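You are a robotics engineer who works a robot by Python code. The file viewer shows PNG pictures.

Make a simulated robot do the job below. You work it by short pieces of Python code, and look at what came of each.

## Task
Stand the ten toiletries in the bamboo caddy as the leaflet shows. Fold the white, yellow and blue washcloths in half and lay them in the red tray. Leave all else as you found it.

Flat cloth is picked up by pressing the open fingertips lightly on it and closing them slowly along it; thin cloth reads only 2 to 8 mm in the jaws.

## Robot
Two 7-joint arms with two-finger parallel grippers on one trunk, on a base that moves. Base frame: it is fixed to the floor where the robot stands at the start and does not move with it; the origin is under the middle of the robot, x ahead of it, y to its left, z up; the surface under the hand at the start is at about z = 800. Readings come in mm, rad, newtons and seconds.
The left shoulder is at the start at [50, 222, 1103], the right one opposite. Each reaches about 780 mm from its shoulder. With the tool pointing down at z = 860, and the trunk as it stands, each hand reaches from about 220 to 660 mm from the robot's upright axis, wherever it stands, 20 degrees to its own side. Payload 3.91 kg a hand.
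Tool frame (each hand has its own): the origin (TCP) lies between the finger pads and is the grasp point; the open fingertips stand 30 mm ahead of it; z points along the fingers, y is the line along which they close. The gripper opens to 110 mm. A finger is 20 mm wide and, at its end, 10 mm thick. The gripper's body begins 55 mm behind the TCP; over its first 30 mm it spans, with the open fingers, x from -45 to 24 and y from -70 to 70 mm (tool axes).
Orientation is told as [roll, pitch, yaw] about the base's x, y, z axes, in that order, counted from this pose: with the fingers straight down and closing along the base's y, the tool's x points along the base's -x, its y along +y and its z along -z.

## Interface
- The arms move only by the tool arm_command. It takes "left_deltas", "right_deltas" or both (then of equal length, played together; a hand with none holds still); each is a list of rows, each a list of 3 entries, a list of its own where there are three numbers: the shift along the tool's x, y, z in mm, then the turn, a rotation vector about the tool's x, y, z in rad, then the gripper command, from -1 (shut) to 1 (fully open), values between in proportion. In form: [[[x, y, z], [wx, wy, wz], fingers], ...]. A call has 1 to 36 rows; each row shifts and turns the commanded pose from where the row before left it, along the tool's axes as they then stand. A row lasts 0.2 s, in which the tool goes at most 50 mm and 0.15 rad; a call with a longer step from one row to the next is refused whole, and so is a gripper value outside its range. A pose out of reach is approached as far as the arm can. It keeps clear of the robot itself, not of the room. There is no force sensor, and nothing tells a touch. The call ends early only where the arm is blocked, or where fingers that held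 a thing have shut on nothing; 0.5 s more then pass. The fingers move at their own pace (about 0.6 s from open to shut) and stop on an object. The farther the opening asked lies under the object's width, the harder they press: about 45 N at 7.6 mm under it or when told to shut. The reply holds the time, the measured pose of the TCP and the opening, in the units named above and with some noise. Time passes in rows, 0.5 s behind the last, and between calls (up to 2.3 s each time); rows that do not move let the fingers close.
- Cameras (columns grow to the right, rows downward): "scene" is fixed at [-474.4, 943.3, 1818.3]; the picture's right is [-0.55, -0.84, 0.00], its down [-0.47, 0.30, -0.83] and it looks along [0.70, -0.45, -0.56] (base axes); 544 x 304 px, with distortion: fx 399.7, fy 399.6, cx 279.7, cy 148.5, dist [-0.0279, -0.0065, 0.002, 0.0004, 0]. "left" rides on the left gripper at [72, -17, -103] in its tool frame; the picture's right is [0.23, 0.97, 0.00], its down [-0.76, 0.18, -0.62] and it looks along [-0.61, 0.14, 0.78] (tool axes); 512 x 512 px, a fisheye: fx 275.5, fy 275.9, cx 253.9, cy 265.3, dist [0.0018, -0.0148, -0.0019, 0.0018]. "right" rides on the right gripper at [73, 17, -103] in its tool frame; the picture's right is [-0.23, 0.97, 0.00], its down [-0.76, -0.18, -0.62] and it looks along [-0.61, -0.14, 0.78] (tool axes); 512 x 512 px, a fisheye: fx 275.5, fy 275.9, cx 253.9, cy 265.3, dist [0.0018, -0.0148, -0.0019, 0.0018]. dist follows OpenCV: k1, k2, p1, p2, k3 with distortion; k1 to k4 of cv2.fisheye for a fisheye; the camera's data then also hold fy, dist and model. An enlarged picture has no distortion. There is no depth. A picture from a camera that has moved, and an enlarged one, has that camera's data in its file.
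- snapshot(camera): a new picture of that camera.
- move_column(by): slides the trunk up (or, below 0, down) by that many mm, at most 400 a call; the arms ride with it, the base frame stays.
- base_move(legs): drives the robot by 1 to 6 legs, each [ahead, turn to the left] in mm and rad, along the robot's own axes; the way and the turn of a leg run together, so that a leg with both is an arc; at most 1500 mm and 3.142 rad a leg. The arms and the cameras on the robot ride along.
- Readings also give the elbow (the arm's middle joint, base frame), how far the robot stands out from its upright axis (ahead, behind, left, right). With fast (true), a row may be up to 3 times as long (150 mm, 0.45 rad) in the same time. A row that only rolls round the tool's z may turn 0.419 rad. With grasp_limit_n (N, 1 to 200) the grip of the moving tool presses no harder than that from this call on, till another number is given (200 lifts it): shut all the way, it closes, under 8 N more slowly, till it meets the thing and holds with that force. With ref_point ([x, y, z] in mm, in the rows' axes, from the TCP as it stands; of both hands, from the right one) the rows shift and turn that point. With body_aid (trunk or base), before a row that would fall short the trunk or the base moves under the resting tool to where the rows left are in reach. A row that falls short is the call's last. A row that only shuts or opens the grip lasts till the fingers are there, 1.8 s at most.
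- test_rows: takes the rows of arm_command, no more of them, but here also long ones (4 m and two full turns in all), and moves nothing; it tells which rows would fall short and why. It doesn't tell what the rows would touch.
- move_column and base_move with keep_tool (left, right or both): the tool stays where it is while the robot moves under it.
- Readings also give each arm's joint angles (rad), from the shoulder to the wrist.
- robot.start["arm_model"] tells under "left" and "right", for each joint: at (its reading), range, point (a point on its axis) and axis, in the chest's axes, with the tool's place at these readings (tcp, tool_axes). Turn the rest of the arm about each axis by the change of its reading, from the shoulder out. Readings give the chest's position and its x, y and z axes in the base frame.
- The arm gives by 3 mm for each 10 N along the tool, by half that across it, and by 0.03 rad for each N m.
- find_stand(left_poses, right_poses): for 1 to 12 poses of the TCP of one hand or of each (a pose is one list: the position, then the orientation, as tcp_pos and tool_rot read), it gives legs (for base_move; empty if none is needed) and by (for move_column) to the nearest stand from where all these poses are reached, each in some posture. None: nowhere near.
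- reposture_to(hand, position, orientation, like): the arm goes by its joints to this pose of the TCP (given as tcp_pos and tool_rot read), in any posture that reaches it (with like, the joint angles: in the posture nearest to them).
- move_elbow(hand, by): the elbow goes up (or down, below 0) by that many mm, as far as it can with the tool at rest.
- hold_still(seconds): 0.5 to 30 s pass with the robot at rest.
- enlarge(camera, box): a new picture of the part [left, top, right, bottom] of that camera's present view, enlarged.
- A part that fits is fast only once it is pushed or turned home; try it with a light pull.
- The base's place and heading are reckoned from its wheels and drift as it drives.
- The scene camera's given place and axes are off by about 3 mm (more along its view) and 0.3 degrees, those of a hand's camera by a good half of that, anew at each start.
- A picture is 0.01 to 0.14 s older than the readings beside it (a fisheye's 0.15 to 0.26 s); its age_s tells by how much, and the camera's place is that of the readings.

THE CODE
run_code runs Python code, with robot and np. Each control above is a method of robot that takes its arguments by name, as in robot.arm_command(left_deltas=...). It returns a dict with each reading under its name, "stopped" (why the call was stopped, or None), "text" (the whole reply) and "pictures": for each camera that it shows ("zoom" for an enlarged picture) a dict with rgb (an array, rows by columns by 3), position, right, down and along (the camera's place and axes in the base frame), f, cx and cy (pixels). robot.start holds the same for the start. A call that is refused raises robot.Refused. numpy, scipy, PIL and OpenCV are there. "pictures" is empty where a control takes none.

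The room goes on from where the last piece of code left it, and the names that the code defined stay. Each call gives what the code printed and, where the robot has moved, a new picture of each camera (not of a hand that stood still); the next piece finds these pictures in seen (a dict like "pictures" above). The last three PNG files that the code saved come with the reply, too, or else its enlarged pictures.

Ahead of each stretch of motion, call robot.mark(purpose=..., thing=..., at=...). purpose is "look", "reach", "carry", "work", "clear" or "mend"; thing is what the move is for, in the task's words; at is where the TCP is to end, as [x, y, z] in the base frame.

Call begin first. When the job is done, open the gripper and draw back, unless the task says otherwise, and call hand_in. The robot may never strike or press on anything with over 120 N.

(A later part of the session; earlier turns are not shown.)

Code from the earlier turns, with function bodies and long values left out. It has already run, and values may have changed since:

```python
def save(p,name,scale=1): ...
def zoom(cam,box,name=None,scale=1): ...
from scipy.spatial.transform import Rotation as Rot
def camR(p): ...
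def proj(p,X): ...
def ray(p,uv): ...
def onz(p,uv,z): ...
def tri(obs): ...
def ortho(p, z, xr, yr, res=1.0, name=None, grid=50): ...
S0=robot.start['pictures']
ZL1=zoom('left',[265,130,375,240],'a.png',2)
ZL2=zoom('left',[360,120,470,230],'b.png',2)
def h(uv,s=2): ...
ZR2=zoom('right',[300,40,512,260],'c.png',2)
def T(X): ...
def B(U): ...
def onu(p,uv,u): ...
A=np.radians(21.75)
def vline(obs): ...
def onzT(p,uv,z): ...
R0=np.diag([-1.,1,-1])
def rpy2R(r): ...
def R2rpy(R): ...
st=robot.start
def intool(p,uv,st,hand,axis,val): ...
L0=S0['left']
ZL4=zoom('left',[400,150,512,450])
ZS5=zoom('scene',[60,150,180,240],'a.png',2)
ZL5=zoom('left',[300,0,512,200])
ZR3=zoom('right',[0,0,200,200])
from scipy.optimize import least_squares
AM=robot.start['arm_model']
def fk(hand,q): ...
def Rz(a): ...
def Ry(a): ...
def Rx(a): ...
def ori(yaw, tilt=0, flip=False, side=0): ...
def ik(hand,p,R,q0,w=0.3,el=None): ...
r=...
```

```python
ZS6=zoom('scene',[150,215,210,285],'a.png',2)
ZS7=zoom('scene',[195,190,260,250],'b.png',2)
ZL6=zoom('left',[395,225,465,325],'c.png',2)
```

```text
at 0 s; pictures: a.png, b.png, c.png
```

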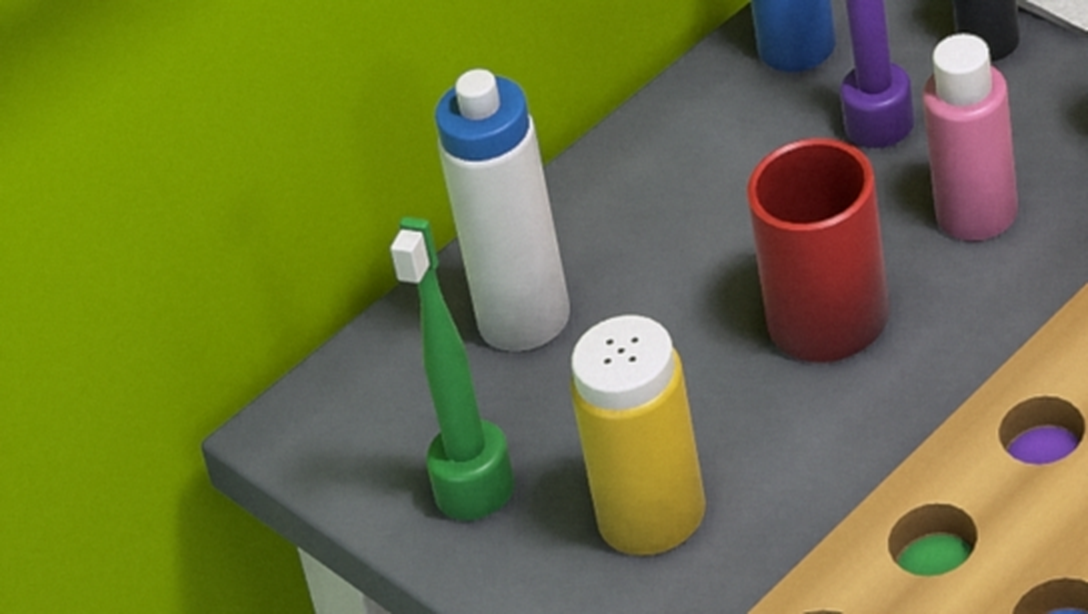

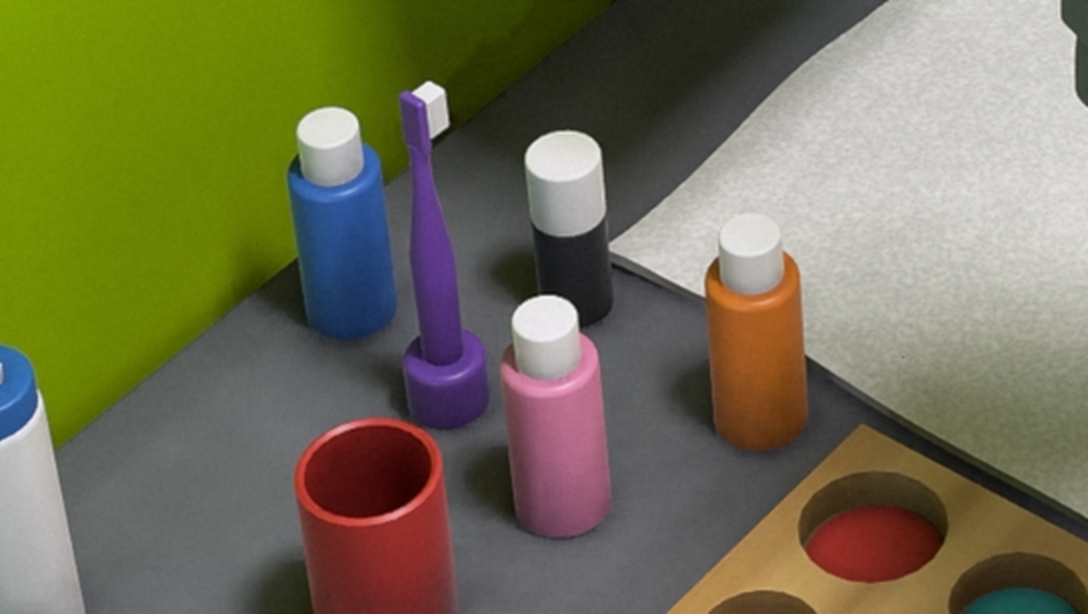

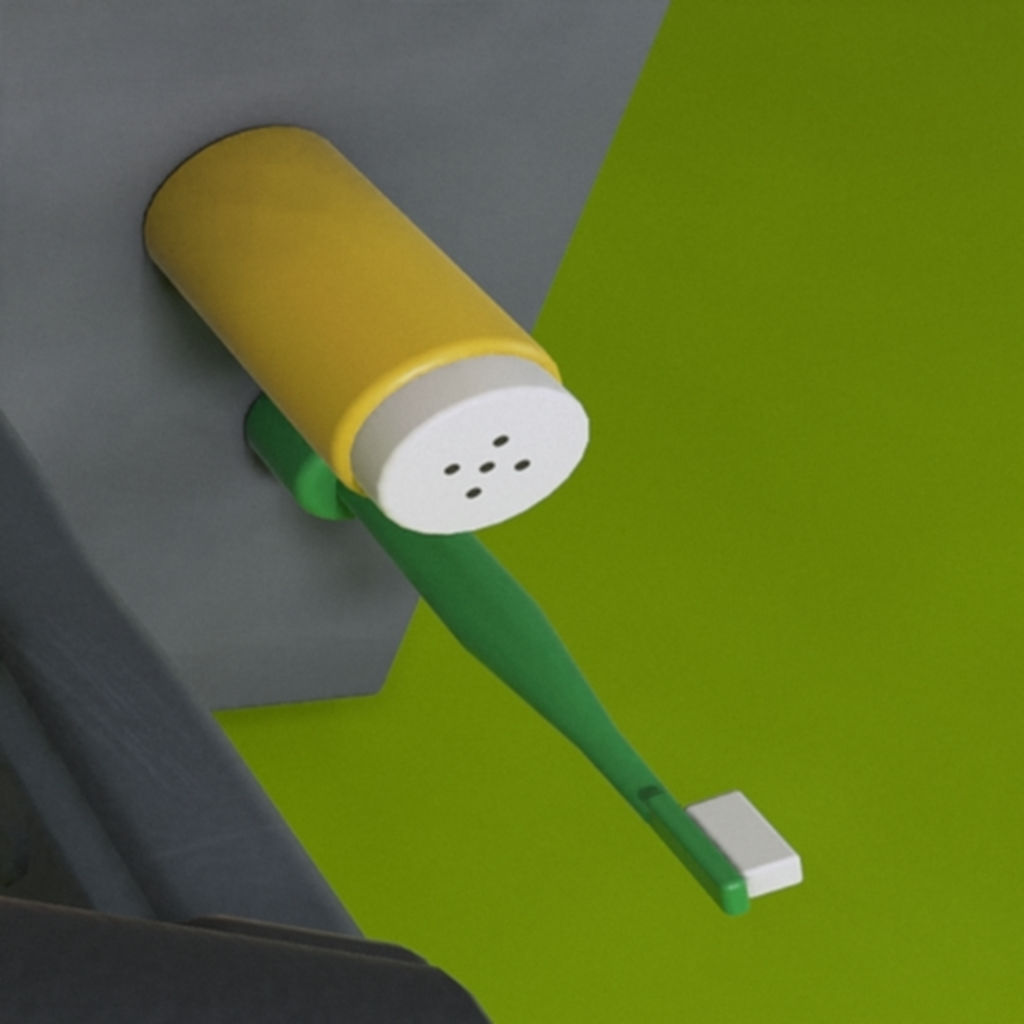

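```python
def sil(p,uv,ax):
    d=ray(p,uv); o=np.asarray(p['position']); ax=np.asarray(ax)[:2]
    s=((ax-o[:2])@d[:2])/(d[:2]@d[:2]); X=o+s*d; n=np.array([-d[1],d[0]])/np.hypot(d[0],d[1])
    return np.array([(X[:2]-ax)@n,X[2]])
Y,res=tri([(ZS6,h((620.5,350.5))),(ZL6,h((487,467)))]); print('yellow top',T(Y),res)
G,res=tri([(ZS6,h((414,222))),(ZL6,h((734,900)))]); print('green top',T(G),res)
Gb,res=tri([(ZS6,h((403,238))),(ZL6,h((798,867)))]); print('green bristle tip',T(Gb),res)
print('yellow r',sil(ZL6,h((250,376)),Y),sil(ZL6,h((420,228)),Y))
for uv in [(420,596),(468,533),(467,648),(538,603),(583,750),(620,732),(640,813),(662,786),(275,475)]: print('green',uv,sil(ZL6,h(uv),G))
for n,Z,t,l,r_ in [('red',ZS6,(812,183),(756,260),(881,260)),('yellow',ZS6,(620,350),(584,460),(697,460)),('white',ZS6,(476,82),(456,240),(555,240)),('gbase',ZS6,(470,470),(428,480),(513,480)),('pink',ZS7,(545,319),(506,440),(605,440)),('black',ZS7,(563,159),(533,250),(608,250)),('blue',ZS7,(327,129),(296,240),(390,240))]:
    ax={'red':(613,441),'yellow':(602,545),'white':(708,508),'gbase':(662,574),'pink':(602,368),'black':(660,294),'blue':(723,341)}[n]; ax=B([*ax,0])
    print(n,'dia',sil(Z,h(l),ax)[0]-sil(Z,h(r_),ax)[0],'top',sil(Z,h(t),ax))
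for n,Z,a,b in [('teal',ZL1,(188,460),(457,420)),('red',ZL1,(200,778),(466,742)),('black',ZL1,(588,408),(767,372)),('yellow',ZL1,(541,738),(770,694)),('orange',ZL2,(96,596),(238,544)),('purple',ZL2,(73,798),(186,766)),('white',ZL2,(495,757),(646,688))]:
    print(n,'hole',np.linalg.norm(onz(Z,h(a),828.5)-onz(Z,h(b),828.5)))
```

```text
yellow top [604.  542.8 885.6] [0.6893836395802693, 0.6893836395804571]
green top [663.3 571.9 937.3] [0.5612616571147773, 0.5612616571149562]
green bristle tip [658.3 580.1 937.5] [1.241444324104835, 1.2414443241044826]
yellow r [-19.5 842. ] [ 18.6 833.9]
green (420, 596) [ -7.4 856.4]
green (468, 533) [  6.6 848.8]
green (467, 648) [ -6.9 871.6]
green (538, 603) [  7.5 870.1]
green (583, 750) [ -3.  901.3]
green (620, 732) [  3.5 901.3]
green (640, 813) [ -2.6 916.8]
green (662, 786) [  2.9 914. ]
green (275, 475) [-14.  812.9]
red dia 45.3384734970608 top [ -1.  873.7]
yellow dia 37.736510228381775 top [ -0.7 888.1]
white dia 34.49650641883719 top [ -1.5 924.6]
gbase dia 28.201170784078705 top [ -1.  812.4]
pink dia 32.08495292801324 top [  0.1 887.2]
black dia 25.801204776482642 top [  0.6 871.3]
blue dia 31.740190779018445 top [  1.1 886.9]
teal hole 44.142411352886015
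red hole 48.13251018587766
black hole 28.45419134586314
yellow hole 40.22381529073935
orange hole 34.13522915800655
purple hole 30.113411664360402
white hole 36.4881681611575
at 0 s; pictures: none, as the robot has not moved
```

```python
def boxpts(lo,hi,step=8):
    g=[np.linspace(l,h_,max(2,int(np.ceil((h_-l)/step))+1)) for l,h_ in zip(lo,hi)]
    P=np.stack(np.meshgrid(*g,indexing='ij'),-1).reshape(-1,3)
    m=np.zeros(len(P),bool)
    for i in range(3): m|=(P[:,i]==g[i][0])|(P[:,i]==g[i][-1])
    return P[m]
_hc={}
def handpts(hand,op):
    key=(hand,round(op))
    if key in _hc: return _hc[key]
    w=op/2; P=[]
    for s in (1,-1):
        f=np.vstack([boxpts([-10,w,4],[10,w+10,31],5),boxpts([-10,w,-55],[10,w+15,4],7),boxpts([-12,w,-75],[12,w+16,-45],8)]); f[:,1]*=s; P.append(f)
    F=np.vstack(P)
    Bd=[boxpts([-45,-55,-106],[24,55,-55],8)]
    sy=-17 if hand=='left' else 17
    Bd.append(boxpts([62,sy-17,-130],[98,sy+17,-93],9)); Bd.append(boxpts([30,sy-10,-145],[75,sy+10,-115],10))
    a=np.linspace(0,2*np.pi,20,endpoint=False)
    for z in range(-110,-191,-15): Bd.append(np.stack([40*np.cos(a),40*np.sin(a),np.full(20,z)],-1))
    _hc[key]=(F,np.vstack(Bd)); return _hc[key]
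def sdbox(P,lo,hi):
    c=(np.array(lo)+np.array(hi))/2; e=(np.array(hi)-np.array(lo))/2; q=np.abs(P-c)-e
    return np.linalg.norm(np.maximum(q,0),axis=-1)+np.minimum(q.max(-1),0)
def sdcyl(P,u,v,r,z0,z1):
    q=np.stack([np.hypot(P[:,0]-u,P[:,1]-v)-r,np.abs(P[:,2]-(z0+z1)/2)-(z1-z0)/2],-1)
    return np.linalg.norm(np.maximum(q,0),axis=-1)+np.minimum(q.max(-1),0)
def sdcap(P,a,b,r):
    a=np.array(a,float);b=np.array(b,float); t=np.clip((P-a)@(b-a)/((b-a)@(b-a)),0,1); return np.linalg.norm(P-a-t[:,None]*(b-a),axis=-1)-r
BOT=[(16,0,68),(10,68,86)]; BR=[(14,0,21),(7,21,85),(4,85,114),(11,114,137)]
SH={'red':[(22.8,0,72)],'yellow':[(19,0,85)],'purple':BR,'green':BR,'white':[(17.2,0,112),(7,112,123)],'teal':[(21,0,85)],'black':[(13,0,71)],'orange':BOT,'blue':BOT,'pink':BOT}
IT={'red':[613,440,801],'yellow':[604,543,801],'purple':[665,354,801],'green':[663,572,801],'white':[708,508,801],'black':[660,294,801],'orange':[573,299,801],'blue':[723,341,801],'pink':[602,368,801]}
HO={'teal':[439.3,335.4],'black':[439.8,393],'orange':[440,450.9],'blue':[440,508.6],'pink':[440.3,566.5],'red':[496.8,335.6],'yellow':[497.4,393.2],'purple':[497.6,450.6],'green':[497.8,508.5],'white':[497.7,566.7]}
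FIX={'table':([387,-500,775],[759,613,801]),'wall':([766,-600,0],[900,2000,2500]),'rwall':([-900,-700,0],[900,-518,2500]),'shelf':([554,-520,1083],[770,288,1102]),'tray':([562,-50,1100],[755,272,1143]),'brk':([745,235,1010],[770,275,1085]),'leaf':([565,-480,1100],[770,-60,1420]),'caddy':([409,301,801],[529,601,828.5])}
def envd(P,items,skip=()):
    out={}
    for k,(lo,hi) in FIX.items():
        if k not in skip: out[k]=sdbox(P,lo,hi)
    out['rail']=np.minimum(sdcap(P,[708,512,1124],[708,1300,1124],10),sdcap(P,[708,530,1124],[770,530,1124],10))
    for k,c in items.items():
        if k not in skip: out[k]=np.min([sdcyl(P,c[0],c[1],r,c[2]+a,c[2]+b) for r,a,b in SH[k]],0)
    return out
def mind(d,off=0):
    k=min(d,key=lambda k:(d[k]-off).min()); return float((d[k]-off).min()),k
def clear(hand,p,R,op,items,target=None,skip=()):
    F,Bd=handpts(hand,op)
    a=mind(envd(F@R.T+p,items,(target,)+tuple(skip))); b=mind(envd(Bd@R.T+p,items,skip))
    c=mind(envd((p-190*R[:,2])[None],items,skip),48)
    return min((a[0],'fing-'+a[1]),(b[0],'body-'+b[1]),(c[0],'wrist-'+c[1]))
def grasp_pose(c,zg,R,zt=10):  # axis passes tool point (0,0,zt) at height zg over the item's foot
    return np.array([c[0],c[1],c[2]+zg])-zt*R[:,2]
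GZ={'red':(55,12),'yellow':(58,12),'purple':(62,19),'green':(62,19),'white':(85,12),'black':(52,12),'orange':(52,12),'blue':(52,12),'pink':(52,12),'teal':(55,12)}
W={'red':45.5,'yellow':38,'purple':14,'green':14,'white':34.4,'black':26,'orange':32,'blue':32,'pink':32,'teal':42}
order=['red','yellow','purple','green','white','teal','black','orange','blue','pink']
its=dict(IT)
for n in order:
    print('==',n)
    if n in its:
        for tilt in (0,15,25,35):
            row=[]
            for yaw in (-75,-60,-45,-30,-15,0,15,30,45,60):
                R=ori(yaw,tilt); p=grasp_pose(its[n],GZ[n][0],R,GZ[n][1])
                o={k:v for k,v in its.items()}
                c1=clear('left',p,R,W[n]+16,o,n); o.pop(n); c2=clear('left',p+[0,0,45],R,W[n],o)
                c=min(c1,c2); row.append('%d:%.0f%s'%(yaw,c[0],c[1][0]+c[1].split('-')[1][:3]))
            print(' pick',tilt,' '.join(row))
    its[n]=HO[n]+[809]
    for tilt in (0,15,25,35):
        row=[]
        for yaw in (-75,-60,-45,-30,-15,0,15,30,45,60):
            R=ori(yaw,tilt); p=grasp_pose(its[n],GZ[n][0],R,GZ[n][1])
            c=clear('left',p,R,W[n]+10,its,n); row.append('%d:%.0f%s'%(yaw,c[0],c[1][0]+c[1].split('-')[1][:3]))
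        print(' put ',tilt,' '.join(row))
```

```text
cad -15:16fcad 0:16fcad 15:16fcad 30:16fcad 45:16fcad 60:16fcad
 put  15 -75:15fcad -60:15fcad -45:15fcad -30:15fcad -15:15fcad 0:15fcad 15:15fcad 30:15fcad 45:15fcad 60:15fcad
 put  25 -75:14fcad -60:14fcad -45:14fcad -30:14fcad -15:14fcad 0:14fcad 15:14fcad 30:14fcad 45:14fcad 60:14fcad
 put  35 -75:14fcad -60:14fcad -45:14fcad -30:14fcad -15:14fcad 0:14fcad 15:14fcad 30:14fcad 45:14fcad 60:14fcad
== yellow
 pick 0 -75:-1bgre -60:-0bgre -45:-4bgre -30:-10bgre -15:-5bgre 0:3bgre 15:9bgre 30:10bgre 45:6bgre 60:-1bgre
 pick 15 -75:-2bgre -60:-0bgre -45:-3bgre -30:-1bgre -15:13bgre 0:22bgre 15:27bgre 30:29bgre 45:25bgre 60:18bgre
 pick 25 -75:-1bgre -60:-0bgre -45:1bgre -30:13bgre -15:26fgre 0:35byel 15:35byel 30:35byel 45:35byel 60:31fgre
 pick 35 -75:-1bgre -60:2bgre -45:13bgre -30:18fgre -15:24fgre 0:33fgre 15:34byel 30:34byel 45:34byel 60:29fgre
 put  0 -75:20fcad -60:17fred -45:8fred -30:-1fred -15:-5fred 0:-4fred 15:-5fred 30:-1fred 45:8fred 60:17fred
 put  15 -75:18fcad -60:12fred -45:4fred -30:-2fred -15:-4fred 0:-4fred 15:-6fred 30:-3fred 45:5fred 60:13fred
 put  25 -75:17fred -60:10fred -45:1fred -30:-3fred -15:-3fred 0:-4fred 15:-6fred 30:-5fred 45:1fred 60:9fred
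 put  35 -75:15fred -60:8fred -45:-0fred -30:-4fred -15:-2fred 0:-4fred 15:-6fred 30:-6fred 45:-2fred 60:4fred
== purple
 pick 0 -75:-1bpur -60:-1bpur -45:-1bpur -30:-1bpur -15:-1bpur 0:-1bpur 15:-1bpur 30:-1bpur 45:-1bpur 60:-1bpur
 pick 15 -75:0bpur -60:0bpur -45:0bpur -30:0bpur -15:0bpur 0:0bpur 15:0bpur 30:-8wshe 45:-19wshe 60:-27wshe
 pick 25 -75:1bpur -60:1bpur -45:1bpur -30:1bpur -15:1bpur 0:1bpur 15:-5wshe 30:-26wshe 45:-44wshe 60:-53wshe
 pick 35 -75:7bpur -60:7bpur -45:7bpur -30:7bpur -15:7bpur 0:7bpur 15:-12wshe 30:-41wshe 45:-44wshe 60:-44wshe
 put  0 -75:-1bpur -60:-1bpur -45:-1bpur -30:-1bpur -15:-1bpur 0:-1bpur 15:-1bpur 30:-1bpur 45:-1bpur 60:-1bpur
 put  15 -75:0bpur -60:0bpur -45:0bpur -30:0bpur -15:0bpur 0:0bpur 15:0bpur 30:0bpur 45:0bpur 60:0bpur
 put  25 -75:1bpur -60:1bpur -45:1bpur -30:1bpur -15:1bpur 0:1bpur 15:1bpur 30:1bpur 45:1bpur 60:1bpur
 put  35 -75:7bpur -60:7bpur -45:7bpur -30:7bpur -15:7bpur 0:7bpur 15:7bpur 30:4fyel 45:-0fyel 60:3fyel
== green
 pick 0 -75:-12wrai -60:-12wrai -45:-12wrai -30:-12wrai -15:-12wrai 0:-12wrai 15:-12wrai 30:-12wrai 45:-12wrai 60:-12wrai
 pick 15 -75:0bgre -60:0bgre -45:0bgre -30:0bgre -15:0bgre 0:0bgre 15:0bgre 30:0bgre 45:0bgre 60:0bgre
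 pick 25 -75:1bgre -60:1bgre -45:1bgre -30:1bgre -15:1bgre 0:1bgre 15:1bgre 30:1bgre 45:1bgre 60:1bgre
 pick 35 -75:7bgre -60:7bgre -45:7bgre -30:7bgre -15:7bgre 0:7bgre 15:7bgre 30:7bgre 45:7bgre 60:7bgre
 put  0 -75:-1bgre -60:-1bpur -45:-1bpur -30:-1bpur -15:-1bpur 0:-1bpur 15:-1bpur 30:-1bpur 45:-1bgre 60:-1bgre
 put  15 -75:0bgre -60:0bgre -45:0bgre -30:0bgre -15:0bgre 0:0bpur 15:-4bpur 30:-6bpur 45:-9bpur 60:-3bpur
 put  25 -75:1bgre -60:1bgre -45:1bgre -30:1bgre -15:1bgre 0:1bgre 15:-2bpur 30:-7bpur 45:-9bpur 60:-6bpur
 put  35 -75:7bgre -60:7bgre -45:7bgre -30:7bgre -15:7bgre 0:7bgre 15:-2bpur 30:-6bpur 45:-8bpur 60:-9fpur
== white
 pick 0 -75:-48wrai -60:-48wrai -45:-48wrai -30:-48wrai -15:-48wrai 0:-48wrai 15:-48wrai 30:-48wrai 45:-48wrai 60:-48wrai
 pick 15 -75:-44wrai -60:-32wrai -45:-21wrai -30:-13wrai -15:-7wrai 0:-6wrai 15:-5wrai 30:-4wrai 45:-3wrai 60:-3bwal
 pick 25 -75:-34wrai -60:-14wrai -45:3wrai -30:17wrai -15:25wrai 0:28wrai 15:29wrai 30:20bwal 45:10bwal 60:4bwal
 pick 35 -75:-17wrai -60:6wrai -45:20fwal -30:24fwal -15:30fwal 0:32bwhi 15:30fwal 30:24fwal 45:20fwal 60:11bwal
 put  0 -75:15bgre -60:15bgre -45:15bgre -30:11fgre -15:9fgre 0:10fgre 15:9fgre 30:11fgre 45:16bgre 60:22bgre
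 put  15 -75:29bwhi -60:28bgre -45:21fgre -30:16fgre -15:12fgre 0:10fgre 15:8fgre 30:2fgre 45:4fgre 60:7bgre
 put  25 -75:30bwhi -60:26fgre -45:19fgre -30:15fgre -15:14fgre 0:10fgre 15:8fgre 30:1fgre 45:-4fgre 60:-1bgre
 put  35 -75:31fgre -60:24fgre -45:17fgre -30:14fgre -15:17fgre 0:11fgre 15:8fgre 30:1fgre 45:-8fgre 60:-6bgre
== teal
 put  0 -75:-7fred -60:-2fred -45:8fred -30:16fcad -15:16fcad 0:16fcad 15:16fcad 30:16fcad 45:8fred 60:-2fred
 put  15 -75:-7fred -60:-3fred -45:4fred -30:12fred -15:15fcad 0:15fcad 15:15fcad 30:13fred 45:4fred 60:-3fred
 put  25 -75:-6fred -60:-5fred -45:1fred -30:10fred -15:14fcad 0:14fcad 15:14fcad 30:10fred 45:1fred 60:-5fred
 put  35 -75:-4fred -60:-6fred -45:-1fred -30:8fred -15:14fcad 0:14fcad 15:14fcad 30:8fred 45:-1fred 60:-6fred
== black
 pick 0 -75:-42wshe -60:-42wshe -45:-42wshe -30:-42wshe -15:-42wshe 0:-42wshe 15:-42wshe 30:-42wshe 45:-42wshe 60:-42wshe
 pick 15 -75:8wshe -60:3wshe -45:-5wshe -30:-16wshe -15:-28wshe 0:-42wshe 15:-56wshe 30:-57wshe 45:-57wshe 60:-57wshe
 pick 25 -75:22fblu -60:18bora -45:17bora -30:1wshe -15:-20wshe 0:-42wshe 15:-46wshe 30:-46wshe 45:-46wshe 60:-46wshe
 pick 35 -75:19bpin -60:13bora -45:7bora -30:2bred -15:-7wshe 0:-25wshe 15:-28wshe 30:-28wshe 45:-28wshe 60:-28wshe
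 put  0 -75:4fyel -60:6fyel -45:10ftea -30:4ftea -15:2ftea 0:2bpur 15:2ftea 30:4ftea 45:11ftea 60:6fyel
 put  15 -75:5fyel -60:7fyel -45:8ftea -30:5ftea -15:3ftea 0:4ftea 15:2ftea 30:-1ftea 45:3ftea 60:7fyel
 put  25 -75:5bpur -60:6fyel -45:6ftea -30:4ftea -15:3ftea 0:4ftea 15:2ftea 30:-3ftea 45:-2ftea 60:3ftea
 put  35 -75:5bpur -60:5fyel -45:4ftea -30:3ftea -15:4ftea 0:4ftea 15:2ftea 30:-4ftea 45:-6ftea 60:-2ftea
== orange
 pick 0 -75:-37wshe -60:-37wshe -45:-37wshe -30:-37wshe -15:-37wshe 0:-37wshe 15:-37wshe 30:-37wshe 45:-37wshe 60:-37wshe
 pick 15 -75:12fcad -60:9wshe -45:3wshe -30:-3wshe -15:-8wshe 0:-13wshe 15:-16wshe 30:-22wshe 45:-30wshe 60:-41wshe
 pick 25 -75:6bpur -60:12bpur -45:13byel -30:13btea -15:13btea 0:19wshe 15:15wshe 30:7wshe 45:-7wshe 60:-24wshe
 pick 35 -75:0bpur -60:-5byel -45:-1byel -30:-11btea -15:-11btea 0:13bred 15:11fred 30:12fred 45:18wshe 60:-4wshe
 put  0 -75:-10bpur -60:-6bpur -45:-7bpur -30:-5bpur -15:-0bpur 0:2bpur 15:-0bpur 30:-6bpur 45:-6bpur 60:-6bpur
 put  15 -75:-7bpur -60:-7bpur -45:4bpur -30:11fbla -15:8fbla 0:9fbla 15:7fbla 30:7fbla 45:3bpur 60:-7bpur
 put  25 -75:-5bpur -60:6bpur -45:11fcad -30:10fbla -15:9fbla 0:9fbla 15:7fbla 30:4fbla 45:8fbla 60:5bpur
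 put  35 -75:5bgre -60:11fcad -45:11fbla -30:9fbla -15:10fbla 0:9fbla 15:7fbla 30:2fbla 45:3fbla 60:10fbla
== blue
 pick 0 -75:-22bwal -60:-27bwal -45:-28bwal -30:-23bwal -15:-15bwal 0:-5wwal 15:-15bwal 30:-23bwal 45:-28bwal 60:-27bwal
 pick 15 -75:-17bwal -60:-18bwal -45:-14bwal -30:-7bwal -15:4bwal 0:5wshe 15:-9wshe 30:-21wshe 45:-32wshe 60:-40wshe
 pick 25 -75:-13bwal -60:-11bwal -45:-5bwal -30:5bwal -15:17bwal 0:5wshe 15:-17wshe 30:-38wshe 45:-46wshe 60:-46wshe
 pick 35 -75:-10bwal -60:-4bwal -45:5bwal -30:5bpin -15:1bpin 0:8wshe 15:-18wshe 30:-28wshe 45:-28wshe 60:-28wshe
 put  0 -75:-10bgre -60:-6bgre -45:-7bgre -30:-5bgre -15:-0bgre 0:2bgre 15:-0bgre 30:-5bgre 45:-6bgre 60:-6bgre
 put  15 -75:-7bgre -60:-7bgre -45:4bgre -30:8fora -15:5fora 0:6fora 15:4fora 30:4fora 45:4bgre 60:-7bgre
 put  25 -75:-5bgre -60:6bgre -45:10fora -30:6fora -15:6fora 0:6fora 15:4fora 30:2fora 45:5fora 60:6bgre
 put  35 -75:-1bwhi -60:8bwhi -45:8fora -30:5fora -15:7fora 0:6fora 15:4fora 30:0fora 45:-1fora 60:5fora
== pink
 pick 0 -75:32wshe -60:22bpur -45:26bpur -30:30bpur -15:32wshe 0:32wshe 15:32wshe 30:32wshe 45:29bshe 60:28bshe
 pick 15 -75:28byel -60:4bpur -45:-3bpur -30:9bpur -15:31ftab 0:31ftab 15:19wshe 30:6wshe 45:-5wshe 60:-13wshe
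 pick 25 -75:22bgre -60:4bpur -45:-2bpur -30:8bpur -15:14byel 0:15btea 15:18btea 30:-3wshe 45:-25wshe 60:-42wshe
 pick 35 -75:20bpur -60:4bpur -45:-9bpur -30:4byel -15:-1byel 0:-3btea 15:1btea 30:8byel 45:-9wshe 60:-26wshe
 put  0 -75:-4bwhi -60:-4bwhi -45:-4bwhi -30:-2bwhi -15:3bwhi 0:2bgre 15:4bwhi 30:-1bwhi 45:-3bwhi 60:-4bwhi
 put  15 -75:1bwhi -60:5bwhi -45:9bwhi -30:8fblu -15:5fblu 0:6fblu 15:4fblu 30:4fblu 45:9bwhi 60:5bwhi
 put  25 -75:4fwhi -60:5fwhi -45:8fwhi -30:7fblu -15:6fblu 0:6fblu 15:4fblu 30:2fblu 45:6fblu 60:5fwhi
 put  35 -75:5fwhi -60:4fwhi -45:6fwhi -30:6fblu -15:7fblu 0:6fblu 15:4fblu 30:1fblu 45:-1fblu 60:4fwhi
at 0 s; pictures: none, as the robot has not moved
```

```python
robot.mark(purpose="reach",thing="red cup (drive to the toiletries)",at=[406,635,960])
r=robot.base_move(legs=[[0,0.8]]); print(r['text']); ST=r
```

```text
t: 2.6
left_tcp_pos: [-96.6, 466.7, 1077.3]
left_tool_rot: [0.0, 0.0, 0.778]
left_opening: 110.1
left_joint angles: [0.621, 2.056, -0.265, 2.126, 2.121, -1.689, 0.374]
left_elbow: [-351.0, 339.0, 1223.0]
right_tcp_pos: [237.3, 326.4, 1034.7]
right_tool_rot: [0.0, 0.0, 0.778]
right_opening: 110.1
right_joint angles: [1.838, 0.037, -1.485, 1.433, 1.824, -1.7, 1.424]
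right_elbow: [390.0, 85.0, 1183.0]
trunk travel left (down, up): [-345.0, 138.0]
robot x, y, heading: [0.9, 0.2, 0.779]
stands out: [440.0, 290.0, 560.0, 290.0]
chest position: [0.1, 0.0, 1102.7]
chest axes: [[0.712, 0.7022, 0.0], [-0.7022, 0.712, 0.0001], [0.0001, -0.0001, 1.0]]
at 3 s; pictures: scene, right, left
```

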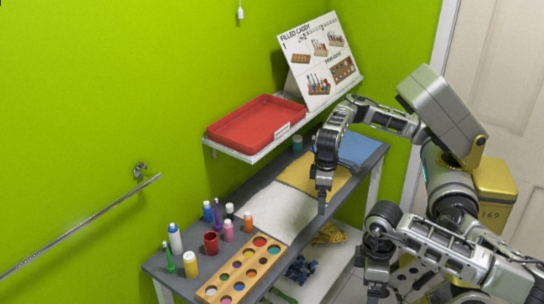

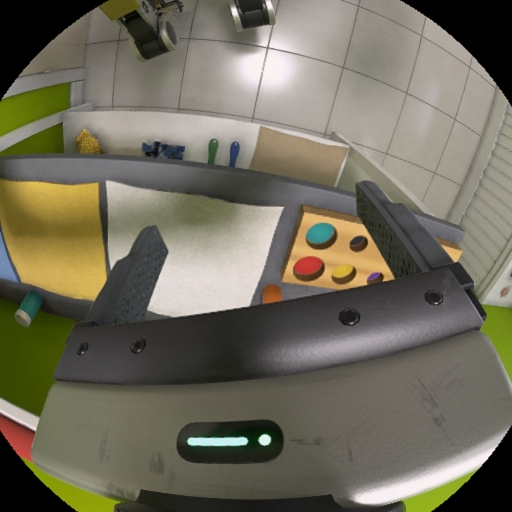

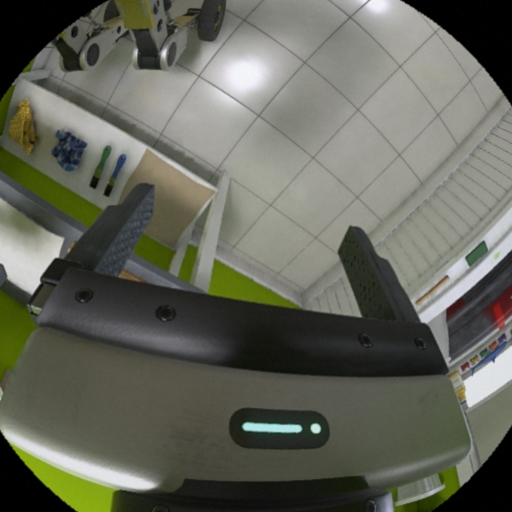

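```python
S1=dict(seen)
ZS8=zoom('scene',[270,120,400,200],'a.png',2)
ZR4=zoom('right',[0,270,70,340],'b.png',2)
ZR5=zoom('right',[0,150,300,330],'c.png',2)
```

```text
at 3 s; pictures: a.png, b.png, c.png
```

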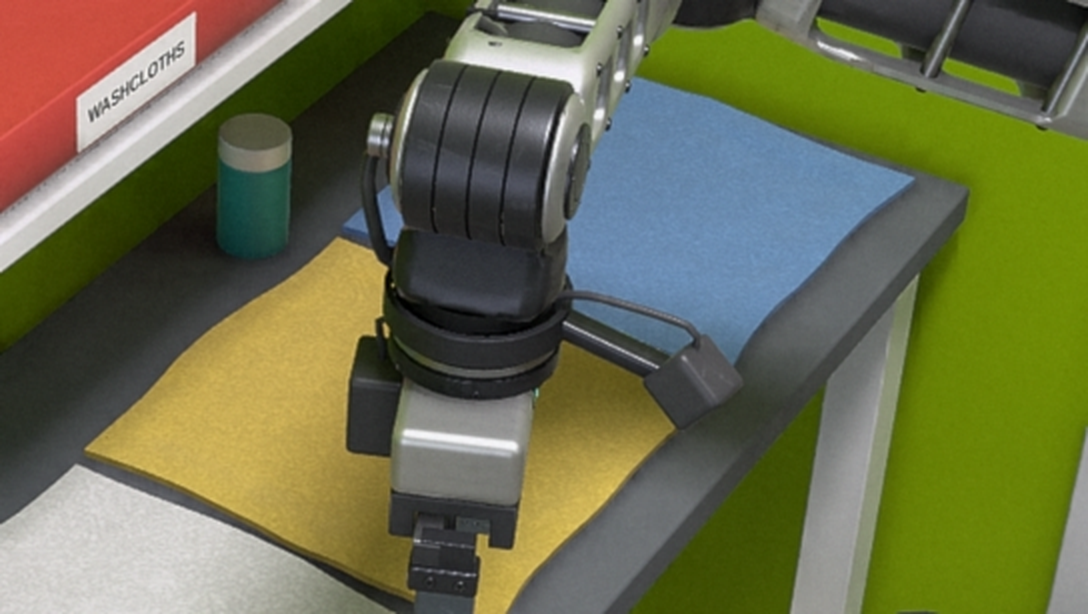

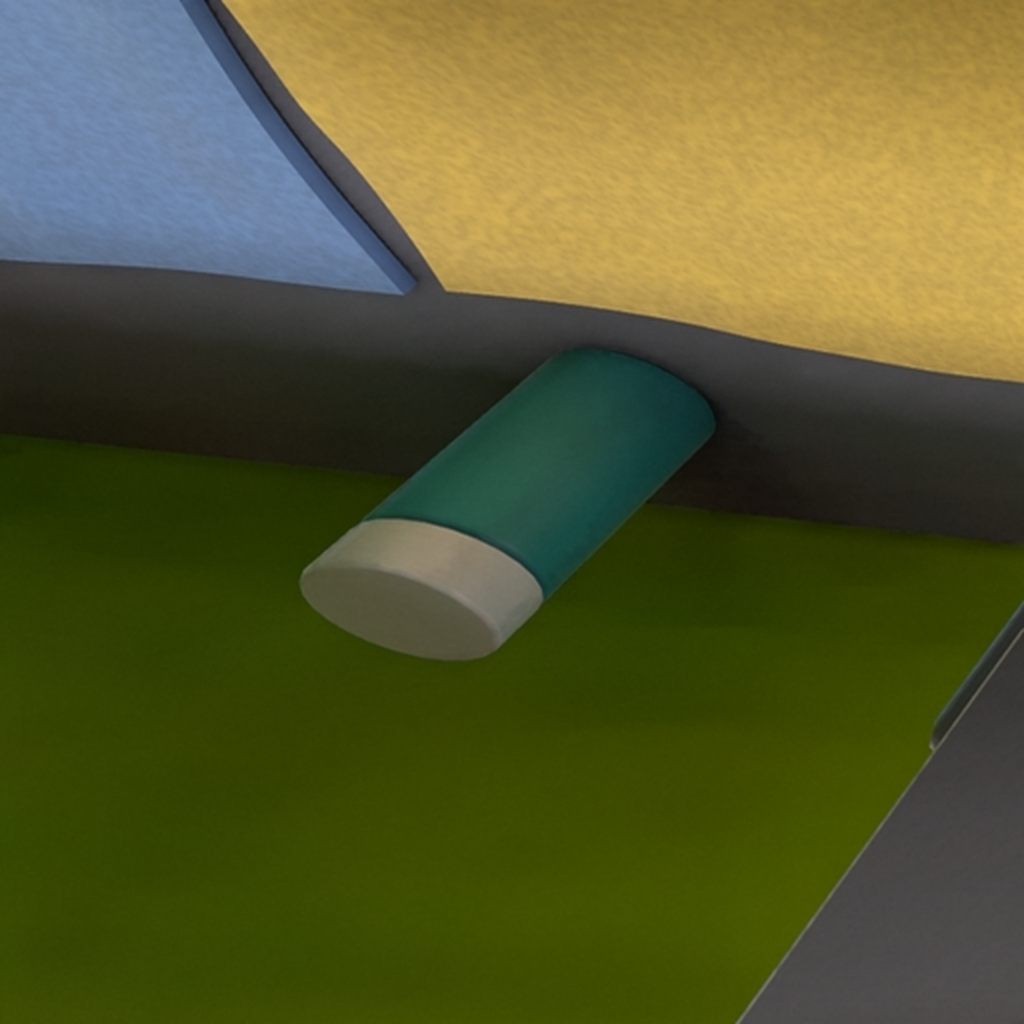

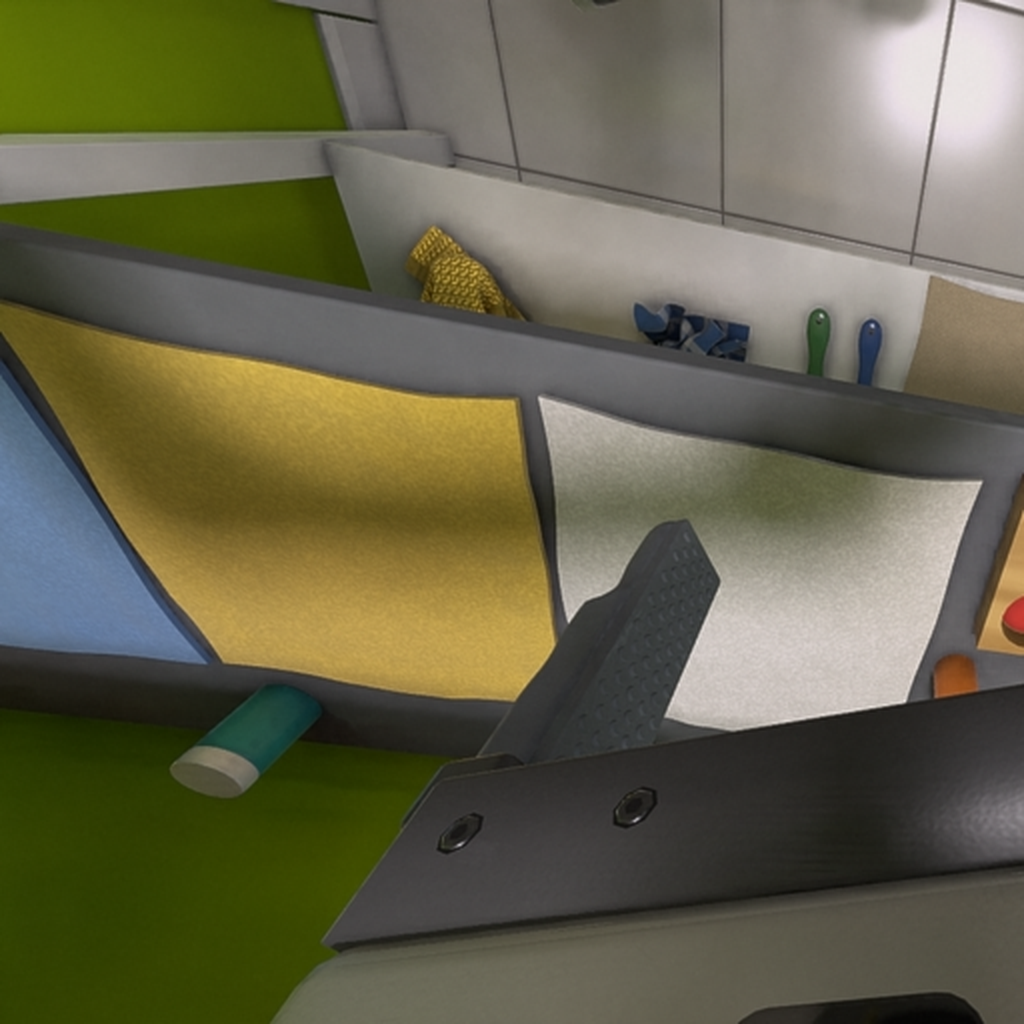

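```python
X,res=tri([(ZS8,h((255,130))),(ZR4,h((402,612)))]); print('teal top',X,T(X),res)
print('foot',onzT(ZS8,h((253,240)),801), 'dia',sil(ZS8,h((218,200)),X),sil(ZS8,h((290,200)),X))
for n,o in {'yel BR':[(ZS8,h((338,238))),(ZR4,h((446,291)))],'blue BL':[(ZS8,h((343,225))),(ZR4,h((403,294)))],'blue BL low':[(ZS8,h((343,235))),(ZR4,h((416,286)))]}.items():
    X,res=tri(o); print(n,T(X),np.array(res))
for n,uv in {'yel BL':(84,450),'white BR':(79,465),'blue FR':(915,178),'tabFR':(968,188)}.items(): print(n,onzT(ZS8,h(uv),806))
for n,uv in {'yel FL':(517,401),'white FR':(539,398),'white FL':(981,482)}.items(): print(n,onzT(ZR5,h(uv),806))
print('caddy BR bottom',onzT(ZR5,h((977,640)),801))
def orthoT(p,z,ur,vr,res=1.0,name=None,grid=50,off=(0,0,0)):
    q=dict(p); q['position']=T(p['position'])
    for k in ('right','down','along'): q[k]=T(p[k])
    return ortho(q,z,ur,vr,res,name,grid)
_=orthoT(S1['right'],806,(350,800),(-520,400),0.8,'a.png')
_=orthoT(S1['scene'],806,(350,800),(-520,400),0.8,'b.png')
z=zoom('left',[300,0,512,200],'c.png',2)
for uv in [(0,0),(500,0),(825,0)]: print(onzT(z,h(uv),0))
```

```text
teal top [752.6  48.1 868. ] [ 716.8 -234.2  868. ] [4.476690012429999, 4.4766900124300015]
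foot [ 706.5 -214.3  801. ] dia [ 23.3 814. ] [-19.4 815.5]
yel BR [ 673.  -260.7  795.1] [5.1 5.1]
blue BL [ 679.1 -276.3  793.2] [4.8 4.8]
blue BL low [ 673.3 -268.1  793.9] [6. 6.]
yel BL [667.3  10.6 806. ]
white BR [662.   22.5 806. ]
blue FR [ 411.7 -495.1  806. ]
tabFR [ 381.2 -503.2  806. ]
yel FL [419.2   7.9 806. ]
white FR [415.4  20.1 806. ]
white FL [423.3 269.6 806. ]
caddy BR bottom [550.  297.8 801. ]
[-508.8  159.4    0. ]
[-824.9  593.4    0. ]
[-1030.5   875.7     0. ]
at 3 s; pictures: a.png, b.png, c.png
```

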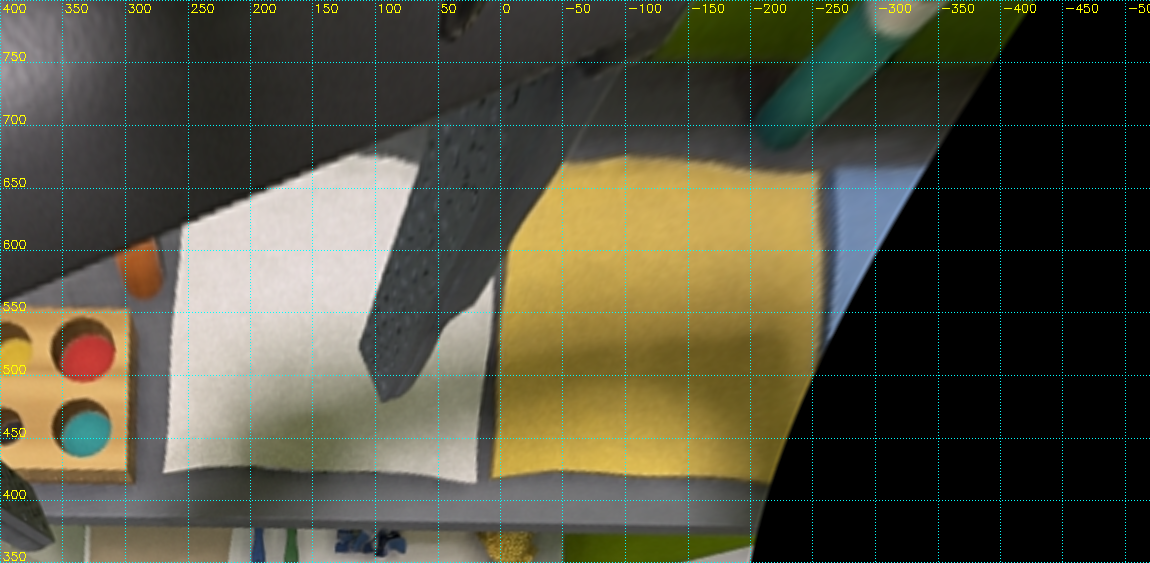

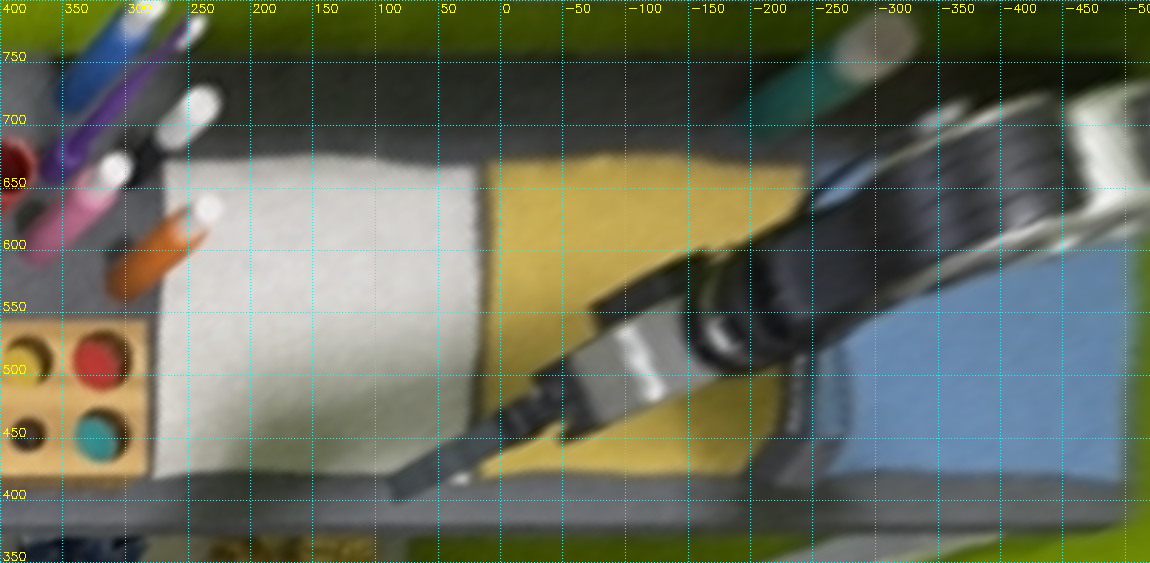

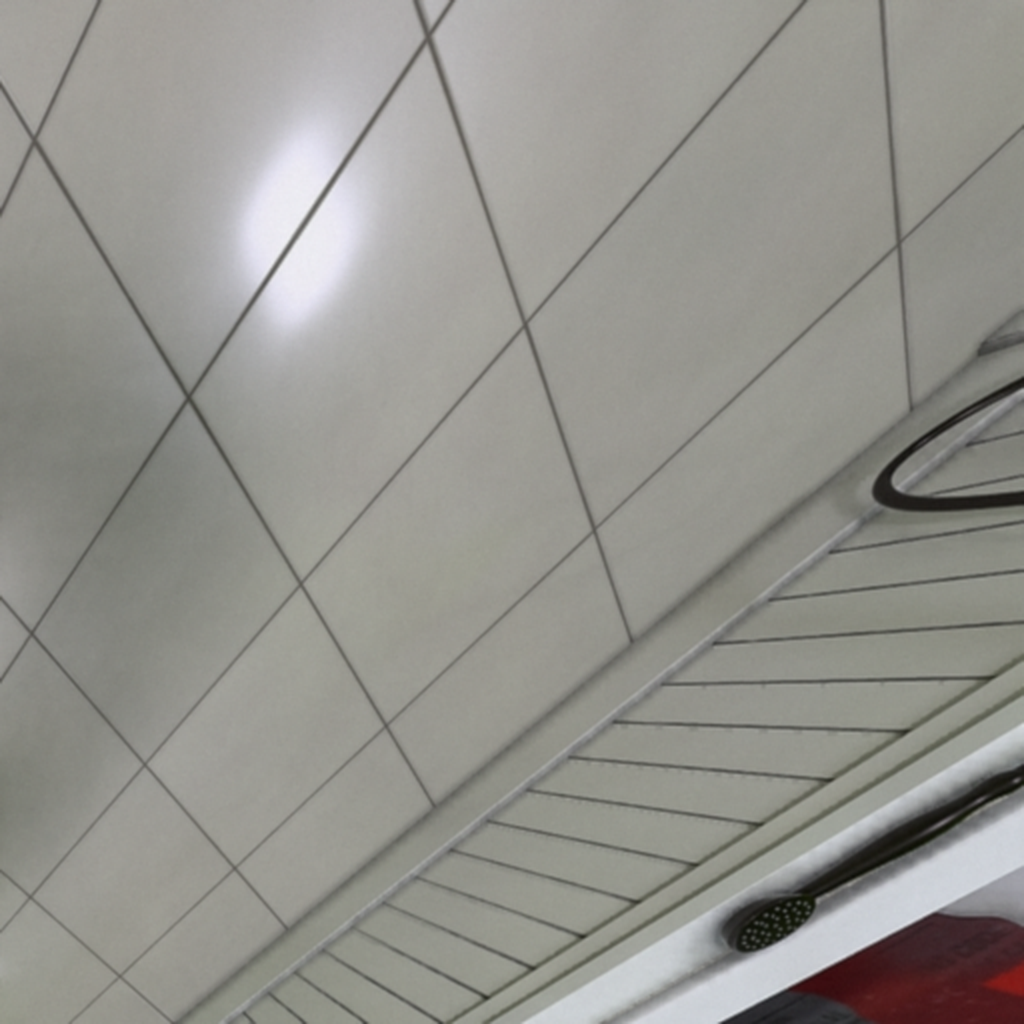

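```python
IT['teal']=[707,-216,801]; SH['teal']=[(21,0,80)]
PL={'red':((0,15),(-10,15)),'yellow':((-10,22),(-65,22)),'purple':((15,12),(-90,12)),'green':((-60,18),(0,18)),'white':((-15,30),(-35,30)),
    'black':((-60,27),(-50,27)),'orange':((-55,20),(-35,20)),'blue':((-15,25),(-40,25)),'pink':((-20,12),(-40,12)),'teal':((-15,45),(20,45))}
def sh(st,hand): return np.array([st[0],st[1],st[3]])+Rz(np.radians(st[2]))@np.array([50,222 if hand=='left' else -222,0])
for st_ in [(93,232,0,1103),(70,232,0,1103),(70,260,0,1103),(70,260,0,1180),(50,260,-8,1103),(60,280,-10,1150),(80,220,0,1160),(80,220,0,1200)]:
    out=[]
    for n in order:
        hd='right' if n=='teal' else 'left'; ds=[]
        for c,(yaw,tilt) in zip((IT[n],HO[n]+[809]),PL[n]):
            R=ori(yaw,tilt); p=grasp_pose(c,GZ[n][0],R,GZ[n][1]); ds.append(np.linalg.norm(p-190*R[:,2]-sh(st_,hd)))
        out.append('%s %.0f/%.0f'%(n[:3],*ds))
    print(st_,' '.join(out))
```

```text
(93, 232, 0, 1103) red 421/324 yel 404/326 pur 494/358 gre 519/297 whi 476/323 tea 478/335 bla 483/246 ora 407/249 blu 510/263 pin 429/303
(70, 232, 0, 1103) red 444/346 yel 426/349 pur 516/381 gre 541/320 whi 499/342 tea 498/346 bla 506/268 ora 429/271 blu 533/283 pin 451/323
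(70, 260, 0, 1103) red 446/356 yel 420/349 pur 523/379 gre 533/316 whi 495/329 tea 509/324 bla 511/269 ora 436/269 blu 538/274 pin 457/312
(70, 260, 0, 1180) red 461/373 yel 437/368 pur 534/392 gre 544/333 whi 507/346 tea 531/355 bla 527/296 ora 454/294 blu 553/300 pin 472/332
(50, 260, -8, 1103) red 435/343 yel 412/339 pur 511/369 gre 525/307 whi 486/324 tea 553/360 bla 499/258 ora 424/259 blu 526/267 pin 445/306
(60, 280, -10, 1150) red 428/343 yel 401/333 pur 504/358 gre 510/297 whi 473/310 tea 570/361 bla 495/259 ora 422/256 blu 521/261 pin 440/295
(80, 220, 0, 1160) red 444/345 yel 431/352 pur 511/381 gre 543/323 whi 499/351 tea 500/371 bla 505/278 ora 429/280 blu 531/297 pin 450/333
(80, 220, 0, 1200) red 456/359 yel 443/366 pur 520/392 gre 552/337 whi 509/363 tea 514/389 bla 517/298 ora 441/298 blu 542/314 pin 461/347
at 3 s; pictures: none, as the robot has not moved
```

```python
a0=onzT(ZR2,h((181,700)),806); b0=onzT(ZR2,h((806,262)),806); a1=onzT(ZR5,h((539,398)),806); b1=onzT(ZR5,h((981,482)),806)
print(a0,b0,a1,b1)
dth=np.mean([np.arctan2(a0[1],a0[0])-np.arctan2(a1[1],a1[0]),np.arctan2(b0[1],b0[0])-np.arctan2(b1[1],b1[0])]); print('heading err',dth)
th=0.779+dth
tgt=A+np.arctan2(232,75)
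robot.mark(purpose="reach",thing="red cup (drive to the toiletries)",at=[406,635,960])
r=robot.base_move(legs=[[0,float(tgt-th)],[244,0],[0,float(A-tgt)]]); print(r['text']); ST=r
```

```text
[412.4  32.1 806. ] [416.2 282.4 806. ] [415.4  20.1 806. ] [423.3 269.6 806. ]
heading err 0.029175184482061804
t: 9.7
left_tcp_pos: [89.2, 714.9, 1076.8]
left_tool_rot: [0.0, 0.0, 0.374]
left_opening: 110.1
left_joint angles: [0.623, 2.056, -0.267, 2.128, 2.121, -1.688, 0.375]
left_elbow: [-195.0, 698.0, 1223.0]
right_tcp_pos: [340.7, 455.2, 1034.6]
right_tool_rot: [0.0, 0.0, 0.373]
right_opening: 110.1
right_joint angles: [1.836, 0.035, -1.484, 1.431, 1.822, -1.7, 1.422]
right_elbow: [386.0, 173.0, 1183.0]
trunk travel left (down, up): [-345.0, 138.0]
robot x, y, heading: [-6.1, 247.4, 0.368]
stands out: [440.0, 290.0, 560.0, 290.0]
chest position: [-5.9, 248.3, 1102.7]
chest axes: [[0.9311, 0.3647, 0.0001], [-0.3647, 0.9311, -0.0001], [-0.0001, 0.0001, 1.0]]
at 10 s; pictures: scene, right, left
```

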